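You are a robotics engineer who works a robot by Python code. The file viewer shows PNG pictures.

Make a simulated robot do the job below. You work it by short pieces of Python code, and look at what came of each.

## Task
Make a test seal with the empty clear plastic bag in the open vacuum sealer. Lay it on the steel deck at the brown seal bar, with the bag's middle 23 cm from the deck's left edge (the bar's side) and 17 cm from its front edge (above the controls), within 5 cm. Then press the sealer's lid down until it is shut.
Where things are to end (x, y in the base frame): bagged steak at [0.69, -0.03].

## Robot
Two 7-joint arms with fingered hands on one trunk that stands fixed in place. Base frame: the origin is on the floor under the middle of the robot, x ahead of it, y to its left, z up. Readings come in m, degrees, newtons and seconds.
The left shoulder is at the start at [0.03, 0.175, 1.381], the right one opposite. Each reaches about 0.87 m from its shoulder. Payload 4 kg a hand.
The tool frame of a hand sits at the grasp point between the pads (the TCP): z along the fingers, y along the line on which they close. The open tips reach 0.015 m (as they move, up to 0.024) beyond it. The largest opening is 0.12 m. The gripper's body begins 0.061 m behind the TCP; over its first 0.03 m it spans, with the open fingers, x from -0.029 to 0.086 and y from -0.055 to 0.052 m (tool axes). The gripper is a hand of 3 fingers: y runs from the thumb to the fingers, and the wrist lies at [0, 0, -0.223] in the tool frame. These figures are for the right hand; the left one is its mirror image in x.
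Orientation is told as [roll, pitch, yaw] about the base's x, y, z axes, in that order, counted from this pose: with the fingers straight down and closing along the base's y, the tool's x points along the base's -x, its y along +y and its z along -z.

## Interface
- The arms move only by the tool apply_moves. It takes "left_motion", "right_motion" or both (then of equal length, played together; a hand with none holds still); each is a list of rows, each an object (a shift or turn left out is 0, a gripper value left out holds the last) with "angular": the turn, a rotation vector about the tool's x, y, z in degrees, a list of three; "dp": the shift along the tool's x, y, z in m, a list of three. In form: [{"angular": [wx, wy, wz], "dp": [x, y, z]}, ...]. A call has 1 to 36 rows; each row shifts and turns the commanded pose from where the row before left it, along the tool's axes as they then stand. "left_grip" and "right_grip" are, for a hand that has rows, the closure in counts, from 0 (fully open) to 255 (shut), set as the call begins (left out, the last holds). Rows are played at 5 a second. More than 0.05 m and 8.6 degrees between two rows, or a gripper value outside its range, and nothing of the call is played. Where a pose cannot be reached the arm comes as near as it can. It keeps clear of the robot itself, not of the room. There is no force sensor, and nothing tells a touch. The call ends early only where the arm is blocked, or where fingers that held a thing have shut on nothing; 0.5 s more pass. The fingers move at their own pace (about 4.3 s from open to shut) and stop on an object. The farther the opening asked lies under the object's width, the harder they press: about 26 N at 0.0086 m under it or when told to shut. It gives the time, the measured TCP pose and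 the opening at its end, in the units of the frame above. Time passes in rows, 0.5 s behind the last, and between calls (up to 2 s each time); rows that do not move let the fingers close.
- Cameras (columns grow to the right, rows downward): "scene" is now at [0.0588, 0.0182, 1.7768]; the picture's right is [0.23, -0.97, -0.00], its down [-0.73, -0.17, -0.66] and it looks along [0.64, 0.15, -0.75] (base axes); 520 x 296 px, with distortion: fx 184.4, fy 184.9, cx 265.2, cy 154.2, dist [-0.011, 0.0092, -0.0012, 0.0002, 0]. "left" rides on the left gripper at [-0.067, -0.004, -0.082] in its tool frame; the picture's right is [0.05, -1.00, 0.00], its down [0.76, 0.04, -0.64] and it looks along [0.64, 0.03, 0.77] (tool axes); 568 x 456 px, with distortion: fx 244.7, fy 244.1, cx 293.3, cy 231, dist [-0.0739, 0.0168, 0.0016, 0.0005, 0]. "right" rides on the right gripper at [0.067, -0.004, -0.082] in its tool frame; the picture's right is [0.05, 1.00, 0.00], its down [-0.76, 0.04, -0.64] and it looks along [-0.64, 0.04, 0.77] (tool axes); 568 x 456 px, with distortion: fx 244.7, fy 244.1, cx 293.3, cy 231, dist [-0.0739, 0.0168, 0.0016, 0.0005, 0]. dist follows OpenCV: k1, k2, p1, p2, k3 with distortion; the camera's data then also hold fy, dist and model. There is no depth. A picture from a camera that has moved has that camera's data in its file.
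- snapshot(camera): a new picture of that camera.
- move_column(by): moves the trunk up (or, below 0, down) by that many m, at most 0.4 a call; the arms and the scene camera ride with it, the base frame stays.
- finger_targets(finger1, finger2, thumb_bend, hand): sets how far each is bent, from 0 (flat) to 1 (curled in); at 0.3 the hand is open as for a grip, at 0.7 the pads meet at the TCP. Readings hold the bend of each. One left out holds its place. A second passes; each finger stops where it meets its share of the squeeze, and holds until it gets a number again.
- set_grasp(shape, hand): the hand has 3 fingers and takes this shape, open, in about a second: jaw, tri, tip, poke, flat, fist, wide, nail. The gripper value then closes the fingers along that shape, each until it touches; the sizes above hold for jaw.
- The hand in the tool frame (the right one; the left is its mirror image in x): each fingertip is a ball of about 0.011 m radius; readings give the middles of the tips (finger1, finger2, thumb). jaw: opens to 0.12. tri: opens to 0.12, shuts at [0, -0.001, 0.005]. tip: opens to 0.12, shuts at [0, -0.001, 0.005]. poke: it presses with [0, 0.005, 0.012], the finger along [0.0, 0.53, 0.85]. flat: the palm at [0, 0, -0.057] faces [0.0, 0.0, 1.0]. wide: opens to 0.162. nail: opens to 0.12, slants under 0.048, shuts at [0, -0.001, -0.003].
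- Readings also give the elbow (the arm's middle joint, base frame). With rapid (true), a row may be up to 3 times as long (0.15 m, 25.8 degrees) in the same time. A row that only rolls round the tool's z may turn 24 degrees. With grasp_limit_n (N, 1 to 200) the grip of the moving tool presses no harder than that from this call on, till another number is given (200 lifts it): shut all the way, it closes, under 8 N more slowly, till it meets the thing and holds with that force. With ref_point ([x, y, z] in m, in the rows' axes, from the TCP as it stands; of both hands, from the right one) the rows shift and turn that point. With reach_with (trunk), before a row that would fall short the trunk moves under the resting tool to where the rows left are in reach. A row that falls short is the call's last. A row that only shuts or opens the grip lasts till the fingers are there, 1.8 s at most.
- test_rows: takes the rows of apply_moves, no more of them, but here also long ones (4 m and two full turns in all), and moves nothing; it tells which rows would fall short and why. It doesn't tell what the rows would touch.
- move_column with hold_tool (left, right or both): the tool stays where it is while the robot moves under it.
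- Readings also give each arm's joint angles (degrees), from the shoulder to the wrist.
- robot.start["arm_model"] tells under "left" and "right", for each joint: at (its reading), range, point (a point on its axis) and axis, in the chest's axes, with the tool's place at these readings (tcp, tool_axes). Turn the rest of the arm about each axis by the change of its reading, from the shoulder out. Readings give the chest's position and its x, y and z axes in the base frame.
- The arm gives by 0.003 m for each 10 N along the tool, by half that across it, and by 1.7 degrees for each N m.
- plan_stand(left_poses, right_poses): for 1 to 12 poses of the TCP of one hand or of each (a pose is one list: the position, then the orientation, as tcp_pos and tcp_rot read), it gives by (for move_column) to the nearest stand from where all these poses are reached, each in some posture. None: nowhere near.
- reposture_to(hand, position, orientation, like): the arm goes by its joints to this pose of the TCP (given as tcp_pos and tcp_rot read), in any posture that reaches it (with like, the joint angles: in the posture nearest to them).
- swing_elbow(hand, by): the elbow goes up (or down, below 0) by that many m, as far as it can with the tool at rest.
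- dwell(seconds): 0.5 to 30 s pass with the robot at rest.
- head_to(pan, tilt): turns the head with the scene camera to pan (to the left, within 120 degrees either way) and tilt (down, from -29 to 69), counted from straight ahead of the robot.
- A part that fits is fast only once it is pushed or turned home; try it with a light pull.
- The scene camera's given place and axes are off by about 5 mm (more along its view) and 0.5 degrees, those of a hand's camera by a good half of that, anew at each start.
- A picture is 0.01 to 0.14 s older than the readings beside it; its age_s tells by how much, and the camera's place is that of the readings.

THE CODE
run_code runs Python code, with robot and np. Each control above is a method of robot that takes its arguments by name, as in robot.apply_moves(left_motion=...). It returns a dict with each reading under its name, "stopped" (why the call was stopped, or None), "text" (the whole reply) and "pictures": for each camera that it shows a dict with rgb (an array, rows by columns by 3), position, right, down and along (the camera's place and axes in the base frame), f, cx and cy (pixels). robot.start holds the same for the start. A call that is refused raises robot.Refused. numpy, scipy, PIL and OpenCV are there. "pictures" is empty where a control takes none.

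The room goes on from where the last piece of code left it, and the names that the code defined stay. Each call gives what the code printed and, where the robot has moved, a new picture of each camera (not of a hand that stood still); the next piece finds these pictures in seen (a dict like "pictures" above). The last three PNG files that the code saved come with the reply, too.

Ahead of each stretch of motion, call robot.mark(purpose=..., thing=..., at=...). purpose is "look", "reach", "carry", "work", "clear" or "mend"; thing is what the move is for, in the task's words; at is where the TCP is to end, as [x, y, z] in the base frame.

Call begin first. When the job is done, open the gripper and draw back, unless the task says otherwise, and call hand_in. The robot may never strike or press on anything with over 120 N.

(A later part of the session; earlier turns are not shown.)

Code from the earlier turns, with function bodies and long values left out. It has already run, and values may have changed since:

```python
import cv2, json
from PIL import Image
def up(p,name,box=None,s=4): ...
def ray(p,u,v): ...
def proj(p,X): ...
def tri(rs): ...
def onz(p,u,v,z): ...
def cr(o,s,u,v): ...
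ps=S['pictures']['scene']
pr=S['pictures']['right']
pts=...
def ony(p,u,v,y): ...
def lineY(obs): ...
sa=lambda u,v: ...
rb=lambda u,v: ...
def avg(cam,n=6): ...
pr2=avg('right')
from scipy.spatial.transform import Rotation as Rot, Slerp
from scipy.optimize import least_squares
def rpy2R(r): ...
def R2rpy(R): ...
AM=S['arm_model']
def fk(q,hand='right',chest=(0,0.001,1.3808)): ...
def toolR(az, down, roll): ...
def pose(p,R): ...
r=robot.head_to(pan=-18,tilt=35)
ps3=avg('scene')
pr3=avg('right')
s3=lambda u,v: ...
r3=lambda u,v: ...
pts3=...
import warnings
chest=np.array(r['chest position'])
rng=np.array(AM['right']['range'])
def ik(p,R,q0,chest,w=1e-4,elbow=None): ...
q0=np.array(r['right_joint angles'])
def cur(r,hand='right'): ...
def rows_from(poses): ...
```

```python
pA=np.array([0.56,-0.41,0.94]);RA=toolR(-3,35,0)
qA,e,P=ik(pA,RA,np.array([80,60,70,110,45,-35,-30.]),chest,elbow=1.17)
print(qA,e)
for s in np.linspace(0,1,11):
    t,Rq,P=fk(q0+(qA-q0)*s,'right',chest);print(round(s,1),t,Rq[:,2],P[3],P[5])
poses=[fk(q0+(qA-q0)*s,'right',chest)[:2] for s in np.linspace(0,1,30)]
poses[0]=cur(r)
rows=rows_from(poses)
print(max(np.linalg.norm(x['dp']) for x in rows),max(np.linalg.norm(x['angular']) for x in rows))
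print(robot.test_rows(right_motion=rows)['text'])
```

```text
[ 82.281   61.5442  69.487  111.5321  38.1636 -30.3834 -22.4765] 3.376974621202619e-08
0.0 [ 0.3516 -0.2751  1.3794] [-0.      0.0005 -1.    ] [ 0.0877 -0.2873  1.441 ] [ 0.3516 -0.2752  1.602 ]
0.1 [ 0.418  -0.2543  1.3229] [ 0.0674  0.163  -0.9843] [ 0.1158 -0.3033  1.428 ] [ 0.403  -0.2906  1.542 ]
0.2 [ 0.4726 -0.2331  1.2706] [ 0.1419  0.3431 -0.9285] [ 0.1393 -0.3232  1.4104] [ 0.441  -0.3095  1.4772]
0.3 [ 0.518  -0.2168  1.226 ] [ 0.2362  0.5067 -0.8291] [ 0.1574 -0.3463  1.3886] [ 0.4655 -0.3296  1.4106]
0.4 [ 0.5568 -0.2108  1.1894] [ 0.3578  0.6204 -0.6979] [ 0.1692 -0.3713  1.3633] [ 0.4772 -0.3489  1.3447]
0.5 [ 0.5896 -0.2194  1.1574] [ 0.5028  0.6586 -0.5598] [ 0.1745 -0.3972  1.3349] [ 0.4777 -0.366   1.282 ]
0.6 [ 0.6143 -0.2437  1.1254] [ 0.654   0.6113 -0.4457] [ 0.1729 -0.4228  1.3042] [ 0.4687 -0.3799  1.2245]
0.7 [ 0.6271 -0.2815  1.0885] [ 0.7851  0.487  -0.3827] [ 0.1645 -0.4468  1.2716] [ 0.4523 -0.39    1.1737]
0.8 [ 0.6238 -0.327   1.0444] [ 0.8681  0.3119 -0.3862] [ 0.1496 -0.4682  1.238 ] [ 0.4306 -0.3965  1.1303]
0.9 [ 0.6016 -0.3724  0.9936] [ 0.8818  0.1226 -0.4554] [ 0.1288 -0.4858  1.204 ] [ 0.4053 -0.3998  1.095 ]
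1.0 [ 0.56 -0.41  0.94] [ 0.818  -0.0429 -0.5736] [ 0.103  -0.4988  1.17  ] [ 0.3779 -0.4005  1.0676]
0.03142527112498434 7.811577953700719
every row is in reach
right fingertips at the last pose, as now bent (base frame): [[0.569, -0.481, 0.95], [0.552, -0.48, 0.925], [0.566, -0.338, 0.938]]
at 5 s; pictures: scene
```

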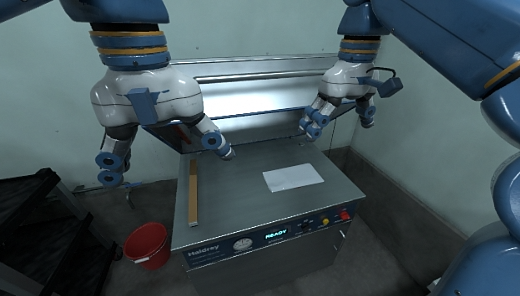

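```python
robot.mark(purpose="reach",thing="clear plastic bag",at=pA.tolist())
r=robot.reposture_to(hand='right',position=pA.tolist(),orientation=R2rpy(RA).tolist(),like=qA.tolist())
print(r['text'])
pr4=avg('right');ps4=avg('scene')
up(pr4,'a.png',None,2.5)
```

```text
clock: 8.7
left_tcp_pos: [0.3103, 0.0294, 1.3926]
left_tcp_rot: [0.0, 0.0, 0.1]
left_finger_gap: 0.1199
left_shape: jaw
left_bend: [0.3, 0.3, 0.3]
left_fingertips: [[-0.0146, 0.0711, 0.0048], [0.015, 0.071, 0.0048], [-0.0002, -0.0721, 0.0035]]
left_joint angles: [-56.9, 14.2, -13.1, 65.8, -12.2, 113.9, 130.2]
left_elbow: [0.0989, 0.1938, 1.4598]
right_tcp_pos: [0.561, -0.41, 0.9399]
right_tcp_rot: [0.1, 54.9, 177.2]
right_finger_gap: 0.12
right_shape: jaw
right_bend: [0.3, 0.3, 0.3]
right_fingertips: [[0.0152, 0.0708, 0.0052], [-0.0156, 0.0706, 0.0056], [-0.0004, -0.0722, 0.0029]]
right_joint angles: [82.4, 61.5, 69.5, 111.6, 38.4, -30.2, -22.8]
right_elbow: [0.1028, -0.499, 1.1688]
trunk travel left (down, up): [-0.193, 0.347]
chest position: [-0.0002, 0.0004, 1.1313]
chest axes: [[1.0, 0.0001, -0.0002], [-0.0001, 1.0, 0.0001], [0.0002, -0.0001, 1.0]]
head pan, tilt: [-17.9, 35.0]
at 9 s; pictures: scene, right, a.png
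```

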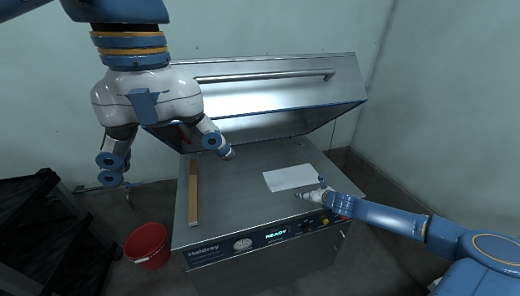

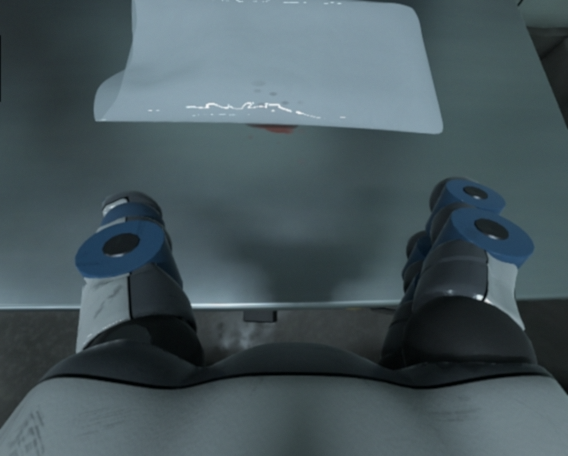

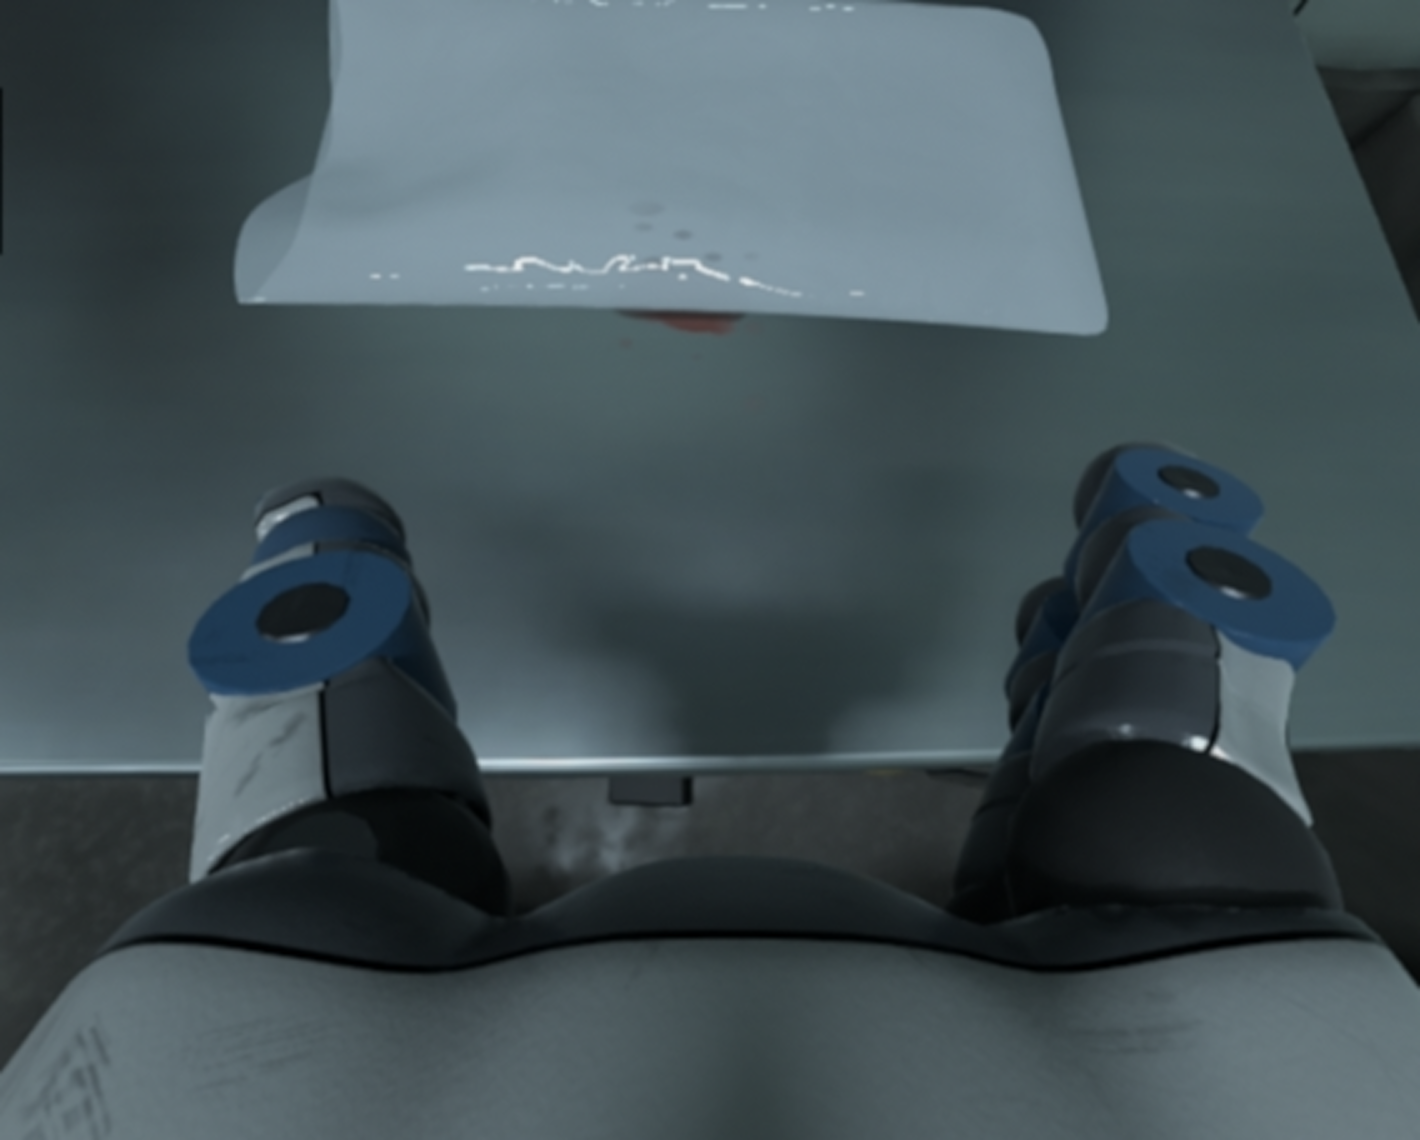

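```python
p4={'bFL':(238,303),'bFR':(1110,336),'bBR':(1040,12)}
for k,uv in p4.items():
    rs=[ray(pr,*rb(*pts[k][1])),ray(pr3,*r3(*pts3[k][1])),ray(pr4,*r3(*uv))]
    print(k,tri(rs))
print('deck front',lineY([(pr,rb(600,208)),(pr3,r3(700,374)),(pr4,r3(700,762))]))
print('stain',tri([ray(pr3,*cr((180,185),11,680,128)),ray(pr4,*r3(715,333))]))
for z in (0.85,0.855,0.86):
    print(z,'right edge',onz(pr4,*r3(1300,40),z),onz(pr4,*r3(1415,312),z),onz(pr3,*r3(314,361),z),'front',onz(pr4,*r3(700,768),z),onz(pr4,*r3(50,772),z),onz(pr4,*r3(1380,745),z))
def enh(p,name,box,s):
    im=p['rgb'][box[1]:box[3],box[0]:box[2]].astype(float)
    lo,hi=np.percentile(im,[1,99]);im=np.clip((im-lo)/(hi-lo)*255,0,255).astype(np.uint8)
    Image.fromarray(cv2.resize(im,None,fx=s,fy=s,interpolation=cv2.INTER_CUBIC)).save(name)
enh(pr4,'a.png',(70,0,470,190),3.6)
up(ps4,'b.png',(130,40,400,260),5)
```

```text
bFL (array([ 0.6663, -0.2579,  0.8813]), [np.float64(0.0005091598723973892), np.float64(0.0003339295897156324), np.float64(0.0003887475223278513)])
bFR (array([ 0.6723, -0.5571,  0.8588]), [np.float64(0.0019476896188411175), np.float64(0.0008370066260610148), np.float64(0.0014752246668821095)])
bBR (array([ 0.8341, -0.5556,  0.87  ]), [np.float64(0.0024971676731107974), np.float64(0.0006932875056213029), np.float64(0.003119317873694658)])
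deck front [0.5255 0.8524]
stain (array([ 0.6681, -0.4087,  0.86  ]), [np.float64(0.0005224143871007021), np.float64(0.0005224143871004853)])
0.85 right edge [ 0.8642 -0.706   0.85  ] [ 0.7    -0.7088  0.85  ] [ 0.5266 -0.703   0.85  ] front [ 0.5238 -0.4032  0.85  ] [ 0.5232 -0.2041  0.85  ] [ 0.5232 -0.6324  0.85  ]
0.855 right edge [ 0.8555 -0.6981  0.855 ] [ 0.6956 -0.7009  0.855 ] [ 0.5246 -0.6995  0.855 ] front [ 0.524  -0.4032  0.855 ] [ 0.5235 -0.2093  0.855 ] [ 0.5234 -0.6265  0.855 ]
0.86 right edge [ 0.8468 -0.6902  0.86  ] [ 0.6912 -0.6929  0.86  ] [ 0.5227 -0.6961  0.86  ] front [ 0.5242 -0.4033  0.86  ] [ 0.5237 -0.2146  0.86  ] [ 0.5237 -0.6205  0.86  ]
at 9 s; pictures: a.png, b.png
```

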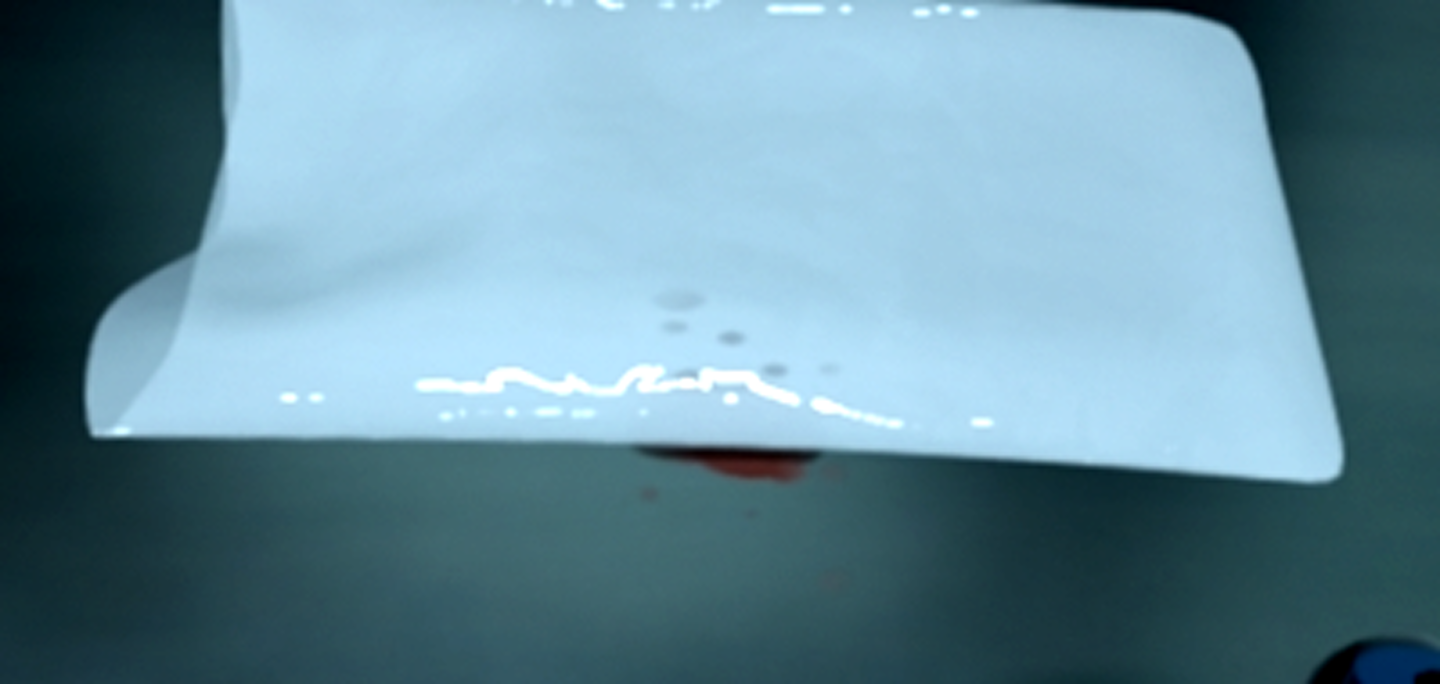

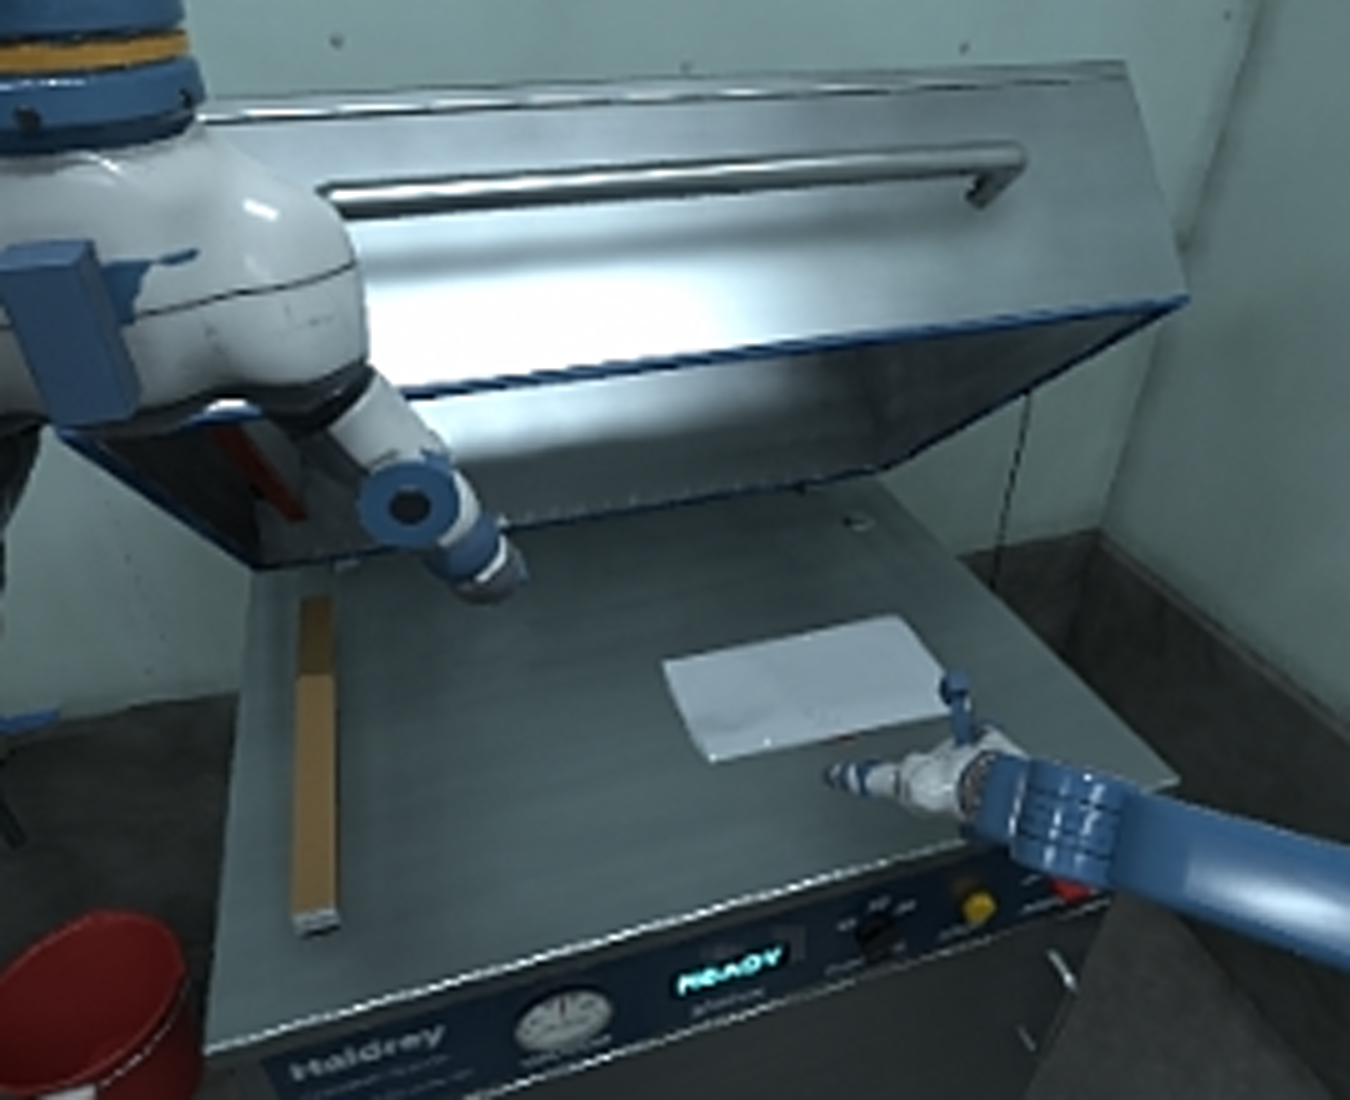

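```python
def onx(p,u,v,x):
    o,d=ray(p,u,v);return o+d*(x-o[0])/d[0]
print('mouth')
for uv in [(238,303),(235,260),(250,215),(280,190),(315,172),(330,100),(330,0),(260,295),(295,240),(312,180),(340,40)]:
    print(uv,ony(pr4,*r3(*uv),-0.258))
# front edge: intersect with the edge's plane as seen from pr3
def plane(p,a,b):
    o,d1=ray(p,*a);_,d2=ray(p,*b);n=np.cross(d1,d2);return o,n/np.linalg.norm(n)
def onpl(p,uv,pl):
    o,d=ray(p,*uv);return o+d*((pl[0]-o)@pl[1])/(d@pl[1])
c3=lambda u,v:cr((180,185),11,u,v)
pl=plane(pr3,c3(140,117),c3(1245,188))
print('front')
for uv in [(238,303),(400,304),(600,309),(750,314),(900,323),(1085,335)]:
    print(uv,onpl(pr4,r3(*uv),pl))
pl=plane(pr3,c3(117,150),c3(215,555))
print('right')
for uv in [(1108,310),(1085,215),(1065,125),(1048,50)]:
    print(uv,onpl(pr4,r3(*uv),pl))
print('spots',tri([ray(pr3,*c3(765,297)),ray(pr4,*r3(647,209))]),tri([ray(pr3,*c3(715,265)),ray(pr4,*r3(683,235))]))
print('spots',tri([ray(pr2,*cr((200,145),12,705,347)),ray(pr4,*r3(647,209))]),tri([ray(pr2,*cr((200,145),12,662,315)),ray(pr4,*r3(683,235))]))
enh(pr3,'a.png',(185,190,300,250),12)
im=pr4['rgb'][0:140,80:460].astype(float).mean(2)
im=np.clip((im-125)/(160-125)*255,0,255).astype(np.uint8)
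Image.fromarray(cv2.resize(im,None,fx=3.6,fy=3.6,interpolation=cv2.INTER_CUBIC)).save('b.png')
```

```text
mouth
(238, 303) [ 0.6657 -0.258   0.8814]
(235, 260) [ 0.6778 -0.258   0.8865]
(250, 215) [ 0.6966 -0.258   0.8858]
(280, 190) [ 0.7165 -0.258   0.8772]
(315, 172) [ 0.7397 -0.258   0.8642]
(330, 100) [ 0.7751 -0.258   0.8661]
(330, 0) [ 0.8129 -0.258   0.8786]
(260, 295) [ 0.6749 -0.258   0.874 ]
(295, 240) [ 0.7061 -0.258   0.8653]
(312, 180) [ 0.7352 -0.258   0.8646]
(340, 40) [ 0.805  -0.258   0.8691]
front
(238, 303) [ 0.6618 -0.2623  0.886 ]
(400, 304) [ 0.6616 -0.3119  0.8841]
(600, 309) [ 0.6634 -0.3724  0.8788]
(750, 314) [ 0.6625 -0.4198  0.8781]
(900, 323) [ 0.6644 -0.4702  0.8729]
(1085, 335) [ 0.6631 -0.5358  0.8721]
right
(1108, 310) [ 0.6908 -0.5634  0.8521]
(1085, 215) [ 0.7387 -0.5638  0.8521]
(1065, 125) [ 0.786  -0.5625  0.8554]
(1048, 50) [ 0.8292 -0.5614  0.8584]
spots (array([ 0.7096, -0.386 ,  0.8748]), [np.float64(0.0008326027359914), np.float64(0.0008326027359914659)]) (array([ 0.701 , -0.3988,  0.8726]), [np.float64(0.0013076769955238413), np.float64(0.0013076769955238125)])
spots (array([ 0.7134, -0.3864,  0.8714]), [np.float64(0.0015485295896839567), np.float64(0.0015485295896839623)]) (array([ 0.7041, -0.3995,  0.8692]), [np.float64(0.0018444844499619596), np.float64(0.0018444844499620253)])
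at 9 s; pictures: a.png, b.png
```

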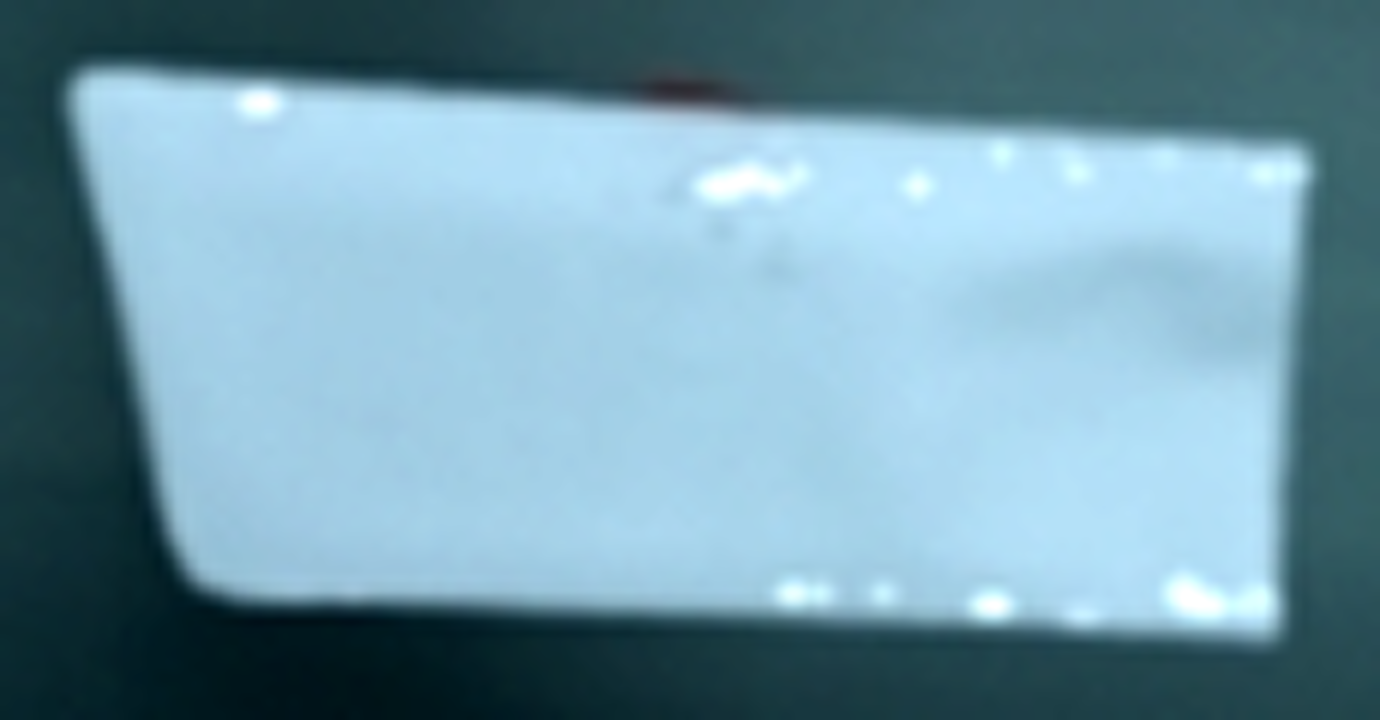

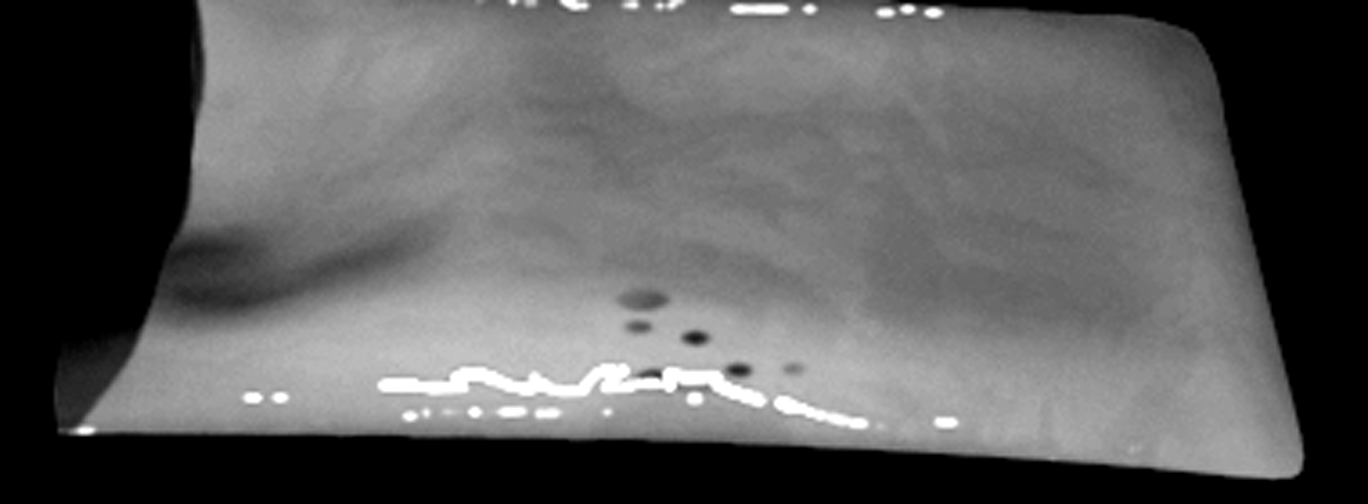

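```python
up(pr2,'a.png',(370,120,440,200),14)
up(pr3,'b.png',(365,150,475,310),8)
up(ps4,'c.png',(160,195,230,260),14)
```

```text
at 9 s; pictures: a.png, b.png, c.png
```

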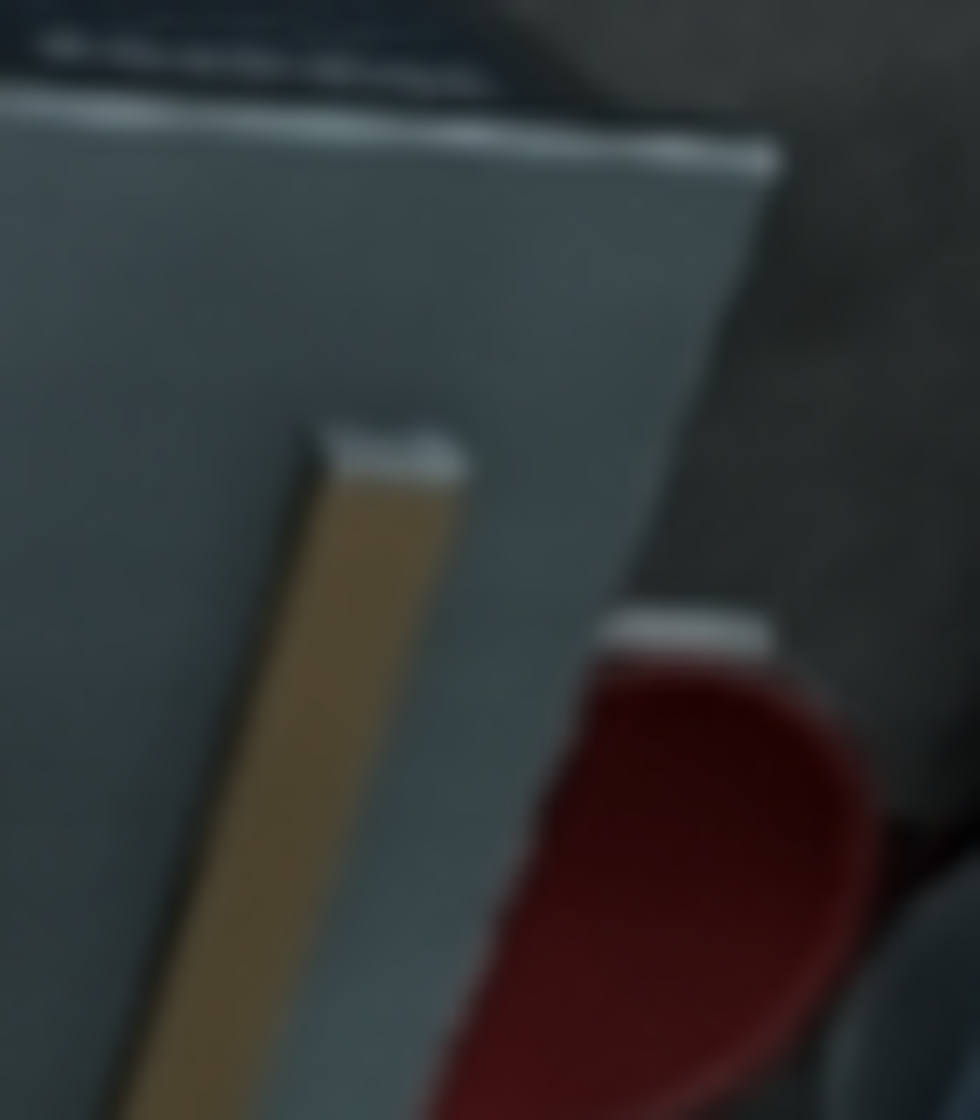

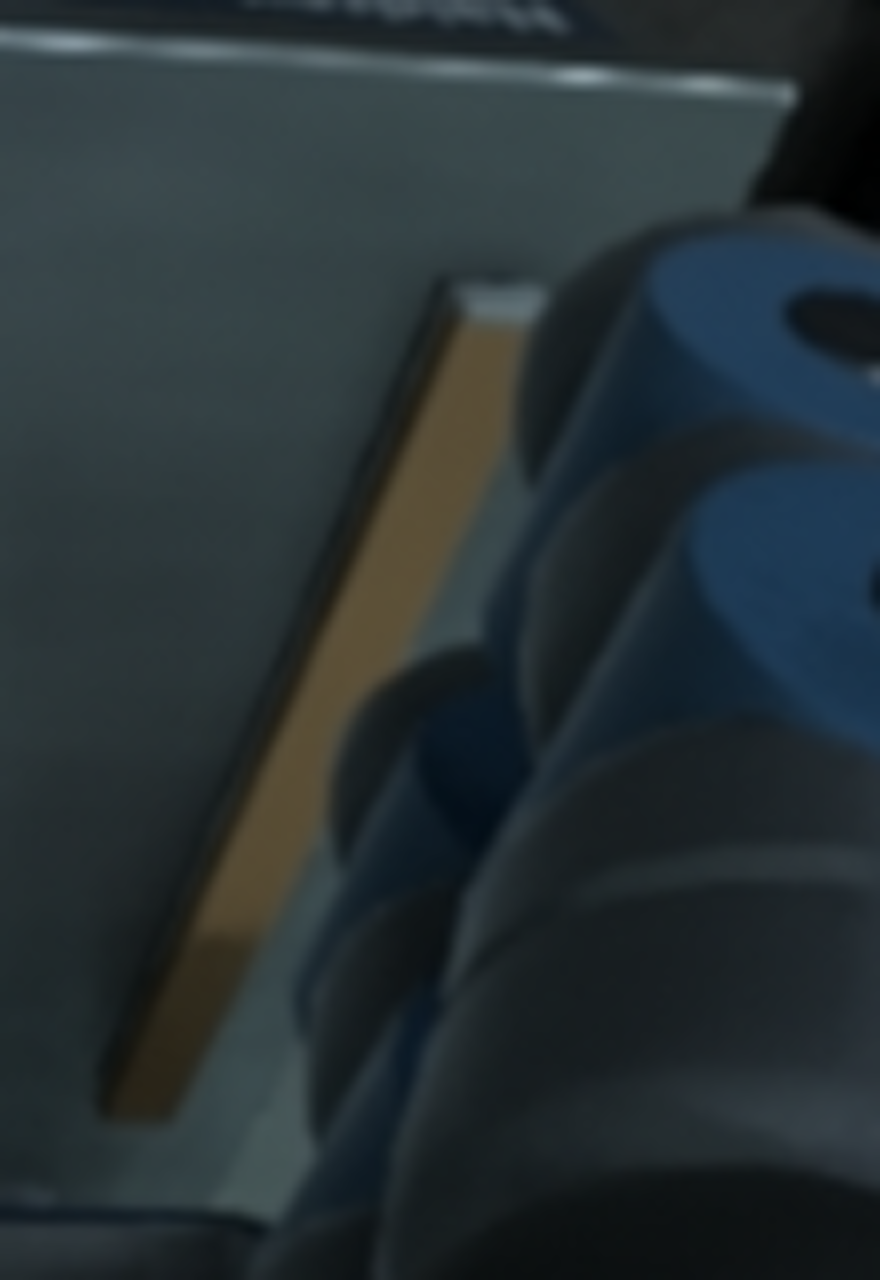

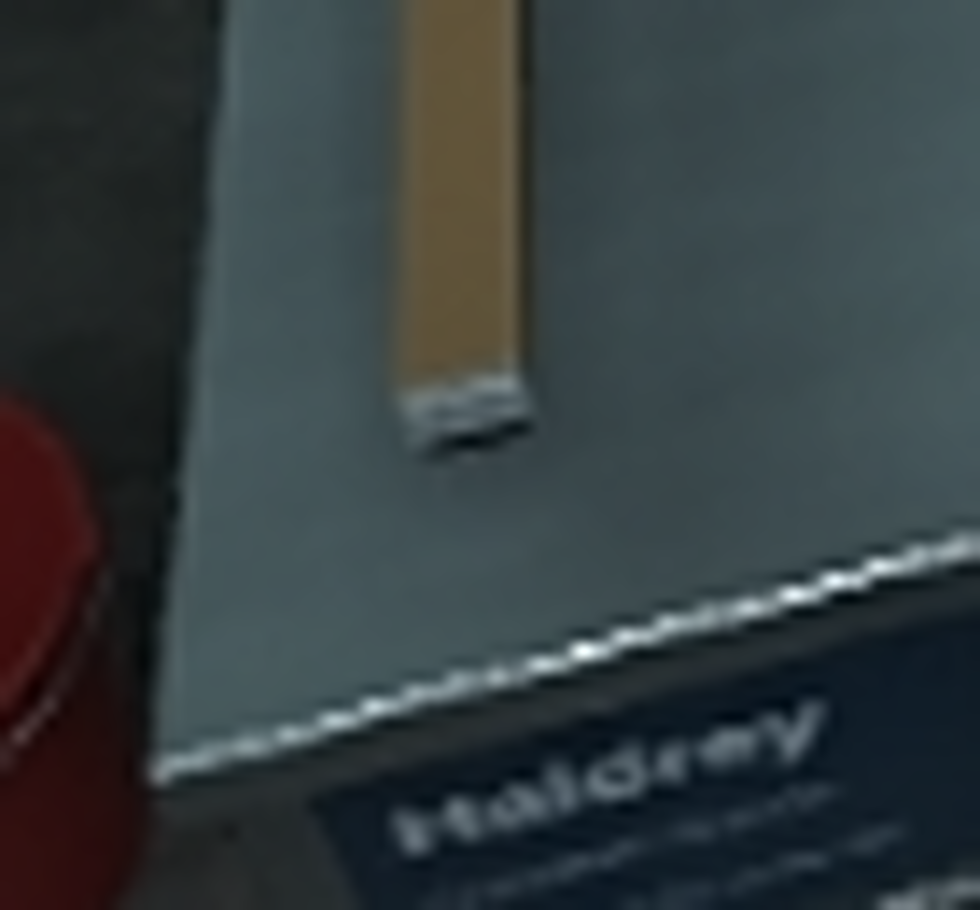

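```python
print('bar foot',onz(pr3,*cr((365,150),8,432,285),0.853),onz(pr3,*cr((365,150),8,95,1085),0.853),'deck FL',onz(pr3,*cr((365,150),8,797,92),0.853))
TH=np.array([-0.0004,-0.0722,0.0029]);F2=np.array([-0.0156,0.0706,0.0056])
from scipy.optimize import brentq
rl=brentq(lambda a:(toolR(0,50,a)@(F2-TH))[2]-0.001,-30,30)
azz=brentq(lambda a:(toolR(a,50,rl)@(F2-TH))[0]-0.006,-30,30)
RB=toolR(azz,50,rl);print(rl,azz,RB@TH,RB@F2)
pB=np.array([0.741,-0.345,0.888+0.011])-RB@TH
def path(keys,n,ease=True):
    # smooth path: Bezier through control positions, slerp of the ends
    P=[np.array(k,float) for k in keys[0]];sl=Slerp([0,1],Rot.from_matrix(np.array(keys[1])))
    out=[]
    for s in np.linspace(0,1,n+1):
        if ease: s=0.5*s+0.5*(3*s*s-2*s**3)
        Q=P
        while len(Q)>1: Q=[a*(1-s)+b*s for a,b in zip(Q[:-1],Q[1:])]
        out.append((Q[0],sl(min(s,1)).as_matrix()))
    return out
rows=rows_from(path(([pA,[0.70,pB[1],0.95],pB],[RA,RB]),9))
t=robot.test_rows(right_motion=rows)['text'];print(pB,t)
if t.startswith('every'):
    robot.mark(purpose="reach",thing="clear plastic bag",at=(pB-[0,0,0.016]).tolist())
    r=robot.apply_moves(right_motion=rows);print(r['text'])
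    pr5=avg('right');up(pr5,'a.png',None,2.5)
```

```text
bar foot [0.6061 0.0968 0.853 ] [1.0658 0.1001 0.853 ] deck FL [0.5242 0.1964 0.853 ]
-7.980684453012356 0.24264922721014465 [-0.0064  0.0714 -0.0089] [-0.0004 -0.0721 -0.0079]
[ 0.7474 -0.4164  0.9079] every row is in reach
right fingertips at the last pose, as now bent (base frame): [[0.77, -0.485, 0.92], [0.747, -0.489, 0.901], [0.741, -0.345, 0.899]]
clock: 11.0
left_tcp_pos: [0.3105, 0.0295, 1.3925]
left_tcp_rot: [0.0, 0.0, 0.1]
left_finger_gap: 0.1199
left_shape: jaw
left_bend: [0.3, 0.3, 0.3]
left_fingertips: [[-0.0146, 0.0711, 0.0048], [0.015, 0.071, 0.0048], [-0.0002, -0.0721, 0.0035]]
left_joint angles: [-56.9, 14.3, -13.1, 65.7, -12.2, 114.0, 130.2]
left_elbow: [0.0989, 0.1938, 1.4598]
right_tcp_pos: [0.7475, -0.4166, 0.9082]
right_tcp_rot: [6.4, 39.4, -169.5]
right_finger_gap: 0.12
right_shape: jaw
right_bend: [0.3, 0.3, 0.3]
right_fingertips: [[0.0152, 0.0708, 0.0052], [-0.0156, 0.0706, 0.0056], [-0.0004, -0.0722, 0.0029]]
right_joint angles: [39.6, 76.0, 57.5, 40.6, 106.5, -39.8, -101.9]
right_elbow: [0.3036, -0.3697, 1.1257]
right joints allow a turn about the tool's z of: [290.0, -70.0]
trunk travel left (down, up): [-0.193, 0.347]
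chest position: [-0.0, 0.0004, 1.1309]
chest axes: [[1.0, 0.0001, -0.0003], [-0.0001, 1.0, 0.0001], [0.0003, -0.0001, 1.0]]
head pan, tilt: [-17.9, 35.0]
at 11 s; pictures: scene, right, a.png
```

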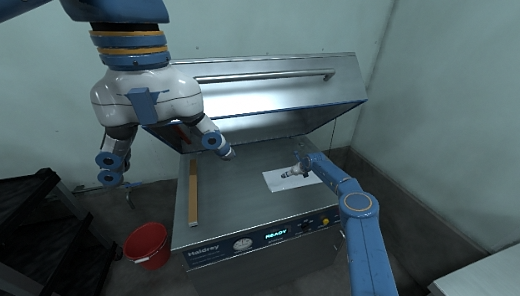

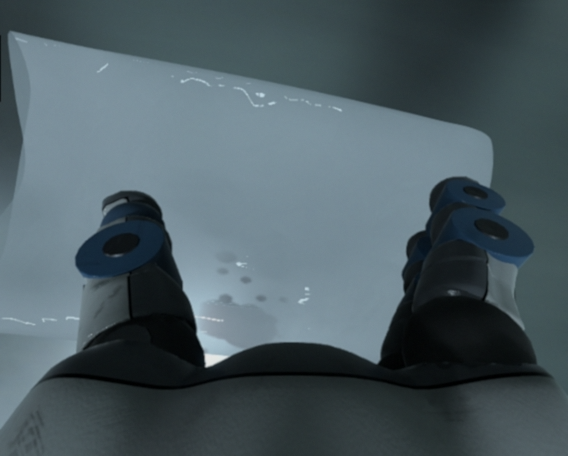

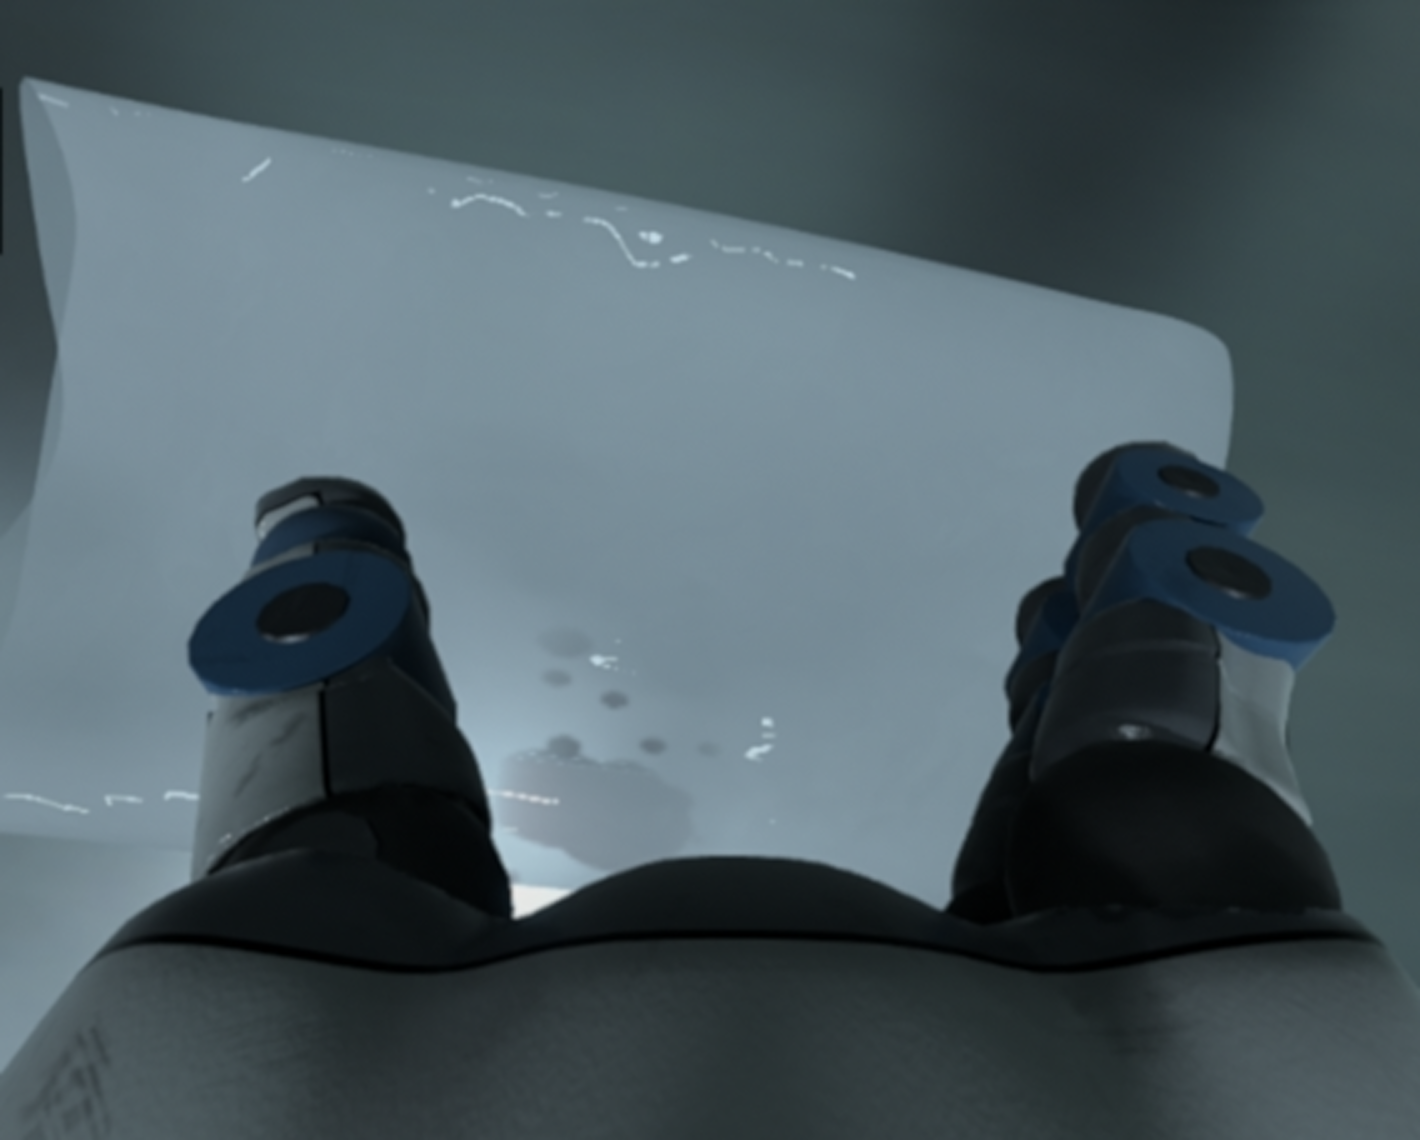

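```python
for a,b in zip([(647,209),(644,227),(683,235),(713,257),(751,256)],[(566,640),(556,678),(613,700),(653,745),(708,748)]):
    print(tri([ray(pr4,*r3(*a)),ray(pr5,*r3(*b))]))
print('BL',tri([ray(pr3,*r3(729,607)),ray(pr5,*r3(24,77))]))
print('BR',tri([ray(pr4,*r3(1035,22)),ray(pr5,*r3(1224,342))]))
print('mouth touch',tri([ray(pr4,*r3(331,95)),ray(pr5,*r3(57,350))]))
for uv in [(24,77),(22,130),(38,250),(57,350),(45,430),(33,500),(0,537),(60,140),(76,220),(62,410),(15,620)]:
    print(uv,ony(pr5,*r3(*uv),-0.258))
```

```text
(array([ 0.7245, -0.384 ,  0.8599]), [np.float64(0.00019320080869214405), np.float64(0.00019320080869215744)])
(array([ 0.715 , -0.3831,  0.8607]), [np.float64(0.00010449674735238638), np.float64(0.0001044967473522693)])
(array([ 0.7114, -0.3976,  0.8606]), [np.float64(0.00011474001697941348), np.float64(0.00011474001697956202)])
(array([ 0.7015, -0.4088,  0.8605]), [np.float64(0.0003041373281925164), np.float64(0.000304137328192442)])
(array([ 0.7024, -0.4226,  0.8604]), [np.float64(0.00023148575135925874), np.float64(0.00023148575135922795)])
BL (array([ 0.8274, -0.2564,  0.8765]), [np.float64(0.0007034863948570679), np.float64(0.0007034863948568356)])
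BR (array([ 0.8333, -0.551 ,  0.8662]), [np.float64(0.0008873290653590966), np.float64(0.0008873290653593592)])
mouth touch (array([ 0.7741, -0.2608,  0.8679]), [np.float64(0.001115082120364164), np.float64(0.0011150821203642603)])
(24, 77) [ 0.8269 -0.258   0.8786]
(22, 130) [ 0.8165 -0.258   0.8775]
(38, 250) [ 0.7945 -0.258   0.871 ]
(57, 350) [ 0.7748 -0.258   0.8635]
(45, 430) [ 0.756 -0.258  0.863]
(33, 500) [ 0.7395 -0.258   0.8631]
(0, 537) [ 0.7305 -0.258   0.8688]
(60, 140) [ 0.8197 -0.258   0.8706]
(76, 220) [ 0.8052 -0.258   0.8645]
(62, 410) [ 0.7615 -0.258   0.86  ]
(15, 620) [ 0.7113 -0.258   0.863 ]
at 11 s; pictures: none, as the robot has not moved
```

```python
cmd=[pB.copy(),RB.copy()]
def go(poses,**k):
    global r
    rows=rows_from([tuple(cmd)]+list(poses))
    r=robot.apply_moves(right_motion=rows,**k)
    cmd[0],cmd[1]=np.array(poses[-1][0]),np.array(poses[-1][1])
    p,R=cur(r);e=p-cmd[0];w=Rot.from_matrix(R@cmd[1].T).as_rotvec(degrees=True)
    print('t',r['clock'],'cmd',cmd[0],'err',e,'rot',w.round(1),'tips',r['right_fingertips'],r['right_bend'],r['stopped'])
    return e,w
for i in range(8):
    e,w=go([(cmd[0]-[0,0,0.004],RB)])
    tp=np.array(r['right_fingertips'])
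    if r['stopped'] or e[2]>0.0013 or np.linalg.norm(tp[2]-TH)>0.0025 or np.linalg.norm(tp[1]-F2)>0.0025: break
pr6=avg('right');up(pr6,'a.png',None,2.5)
```

```text
t 11.4 cmd [ 0.7474 -0.4164  0.9039] err [ 0.0008 -0.0002 -0.0006] rot [ 0.2  0.2 -0.2] tips [[0.0152, 0.0708, 0.0052], [-0.0156, 0.0706, 0.0056], [-0.0004, -0.0722, 0.0029]] [0.3, 0.3, 0.3] None
t 12.2 cmd [ 0.7474 -0.4164  0.8999] err [-0.     -0.0005 -0.0011] rot [ 0.2  0.2 -0.2] tips [[0.0152, 0.0708, 0.0052], [-0.0156, 0.0706, 0.0056], [-0.0004, -0.0722, 0.0029]] [0.3, 0.3, 0.3] None
t 12.8 cmd [ 0.7474 -0.4164  0.8959] err [ 0.0004  0.     -0.0012] rot [ 0.2  0.2 -0.2] tips [[0.0152, 0.0708, 0.0052], [-0.0156, 0.0706, 0.0056], [-0.0004, -0.0722, 0.0029]] [0.3, 0.3, 0.3] None
t 13.3 cmd [ 0.7474 -0.4164  0.8919] err [-0.0005  0.0003 -0.0002] rot [ 0.2  0.2 -0.1] tips [[0.0152, 0.0708, 0.0052], [-0.0156, 0.0706, 0.0056], [-0.0004, -0.0722, 0.0029]] [0.3, 0.3, 0.3] None
t 13.8 cmd [ 0.7474 -0.4164  0.8879] err [ 0.0007  0.0001 -0.0002] rot [ 0.2  0.2 -0.1] tips [[0.0152, 0.0708, 0.0052], [-0.0156, 0.0706, 0.0056], [-0.0004, -0.0722, 0.0029]] [0.3, 0.3, 0.3] None
t 14.8 cmd [ 0.7474 -0.4164  0.8839] err [ 0.0008 -0.0006 -0.0002] rot [ 0.2  0.2 -0.2] tips [[0.0152, 0.0708, 0.0052], [-0.0156, 0.0706, 0.0056], [-0.0004, -0.0722, 0.0029]] [0.3, 0.3, 0.3] None
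t 15.3 cmd [ 0.7474 -0.4164  0.8799] err [0.0013 0.     0.001 ] rot [ 0.3  0.1 -0.1] tips [[0.0152, 0.0708, 0.0052], [-0.0156, 0.0706, 0.0056], [-0.0004, -0.0722, 0.0029]] [0.3, 0.3, 0.3] None
t 16.2 cmd [ 0.7474 -0.4164  0.8759] err [-0.0001  0.0009  0.0036] rot [ 0.7 -0.  -0.3] tips [[0.0152, 0.0708, 0.0052], [-0.0156, 0.0706, 0.0056], [-0.0004, -0.0722, 0.0029]] [0.3, 0.3, 0.3] None
at 16 s; pictures: scene, right, a.png
```

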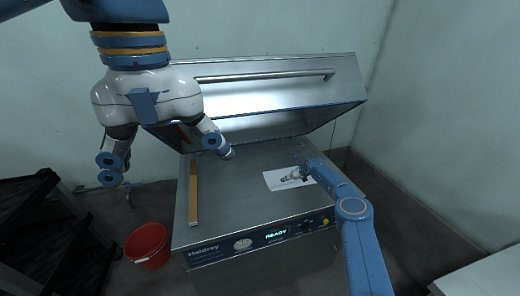

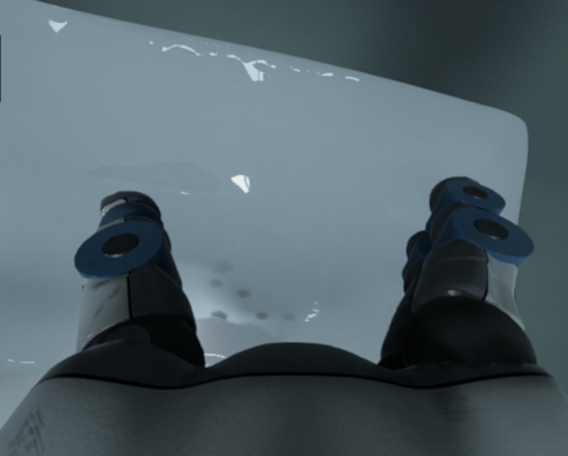

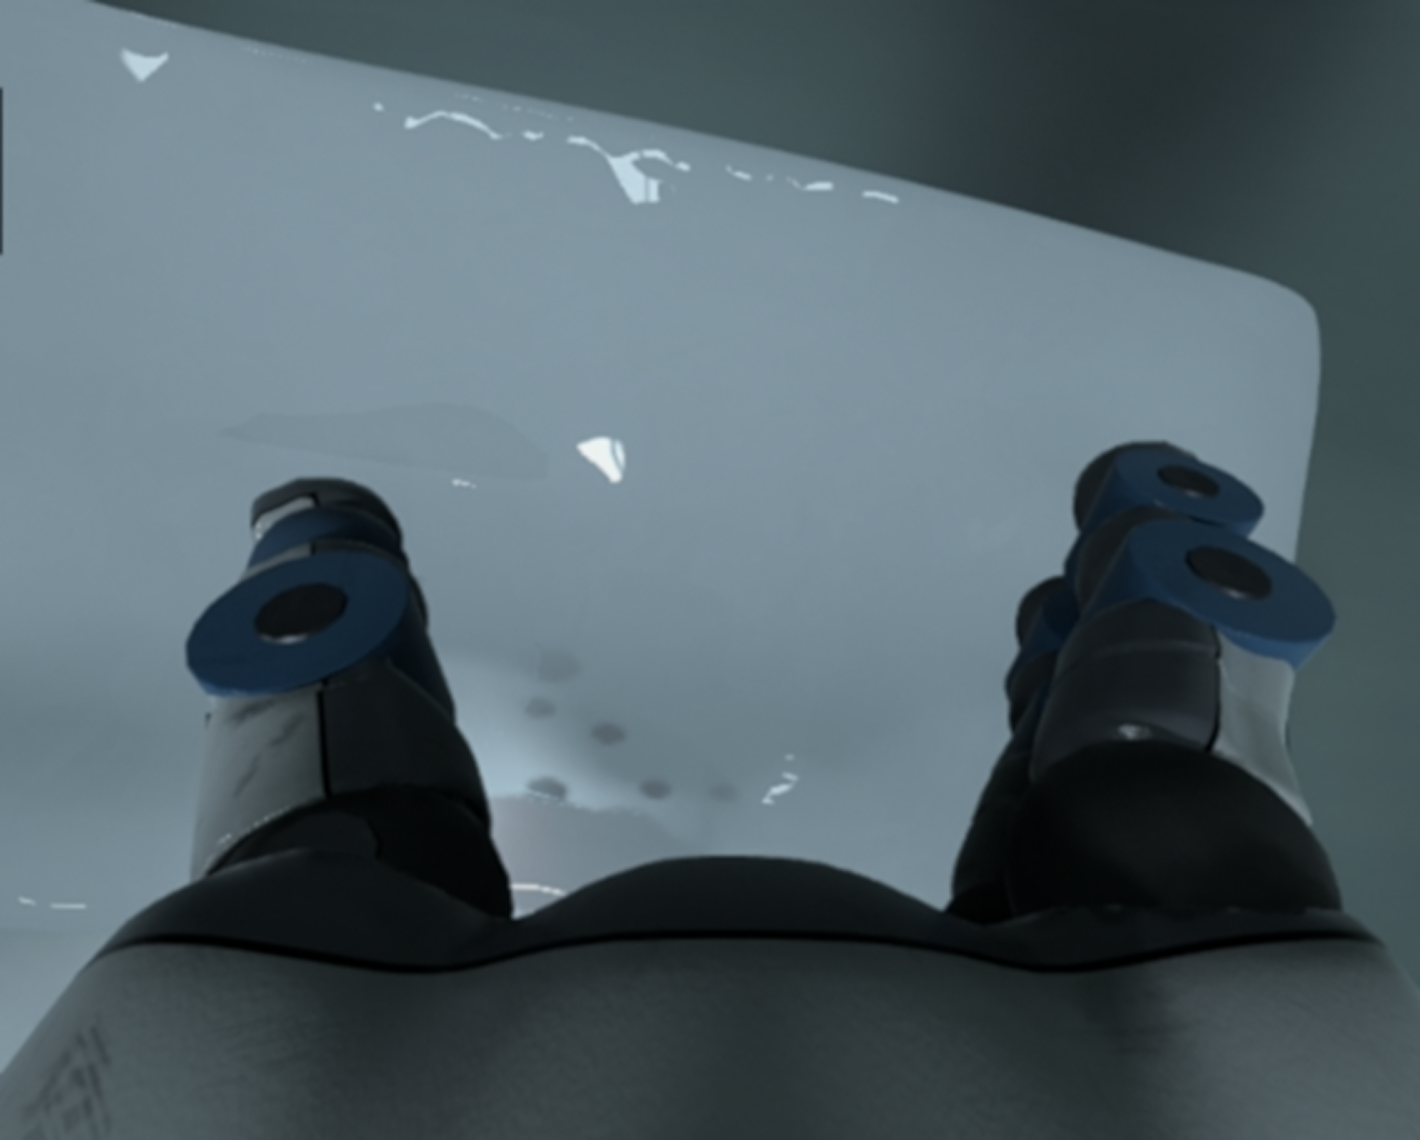

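```python
pC=np.array([cmd[0][0],cmd[0][1],0.8775])
D=np.array([-0.058,0.355,0])
robot.mark(purpose="carry",thing="clear plastic bag",at=(pC+D).tolist())
u=D/np.linalg.norm(D)
go([(pC+u*s,RB) for s in (0.004,0.012,0.024,0.038,0.052,0.066,0.08)])
pr7=avg('right');up(pr7,'a.png',None,2.5);ps7=avg('scene');up(ps7,'b.png',(160,130,380,260),6)
```

```text
t 18.2 cmd [ 0.7345 -0.3375  0.8775] err [-0.0017 -0.0004  0.0023] rot [ 0.8 -0.1 -0.3] tips [[0.0152, 0.0708, 0.0052], [-0.0156, 0.0706, 0.0056], [-0.0004, -0.0722, 0.0029]] [0.3, 0.3, 0.3] None
at 18 s; pictures: scene, right, a.png, b.png
```

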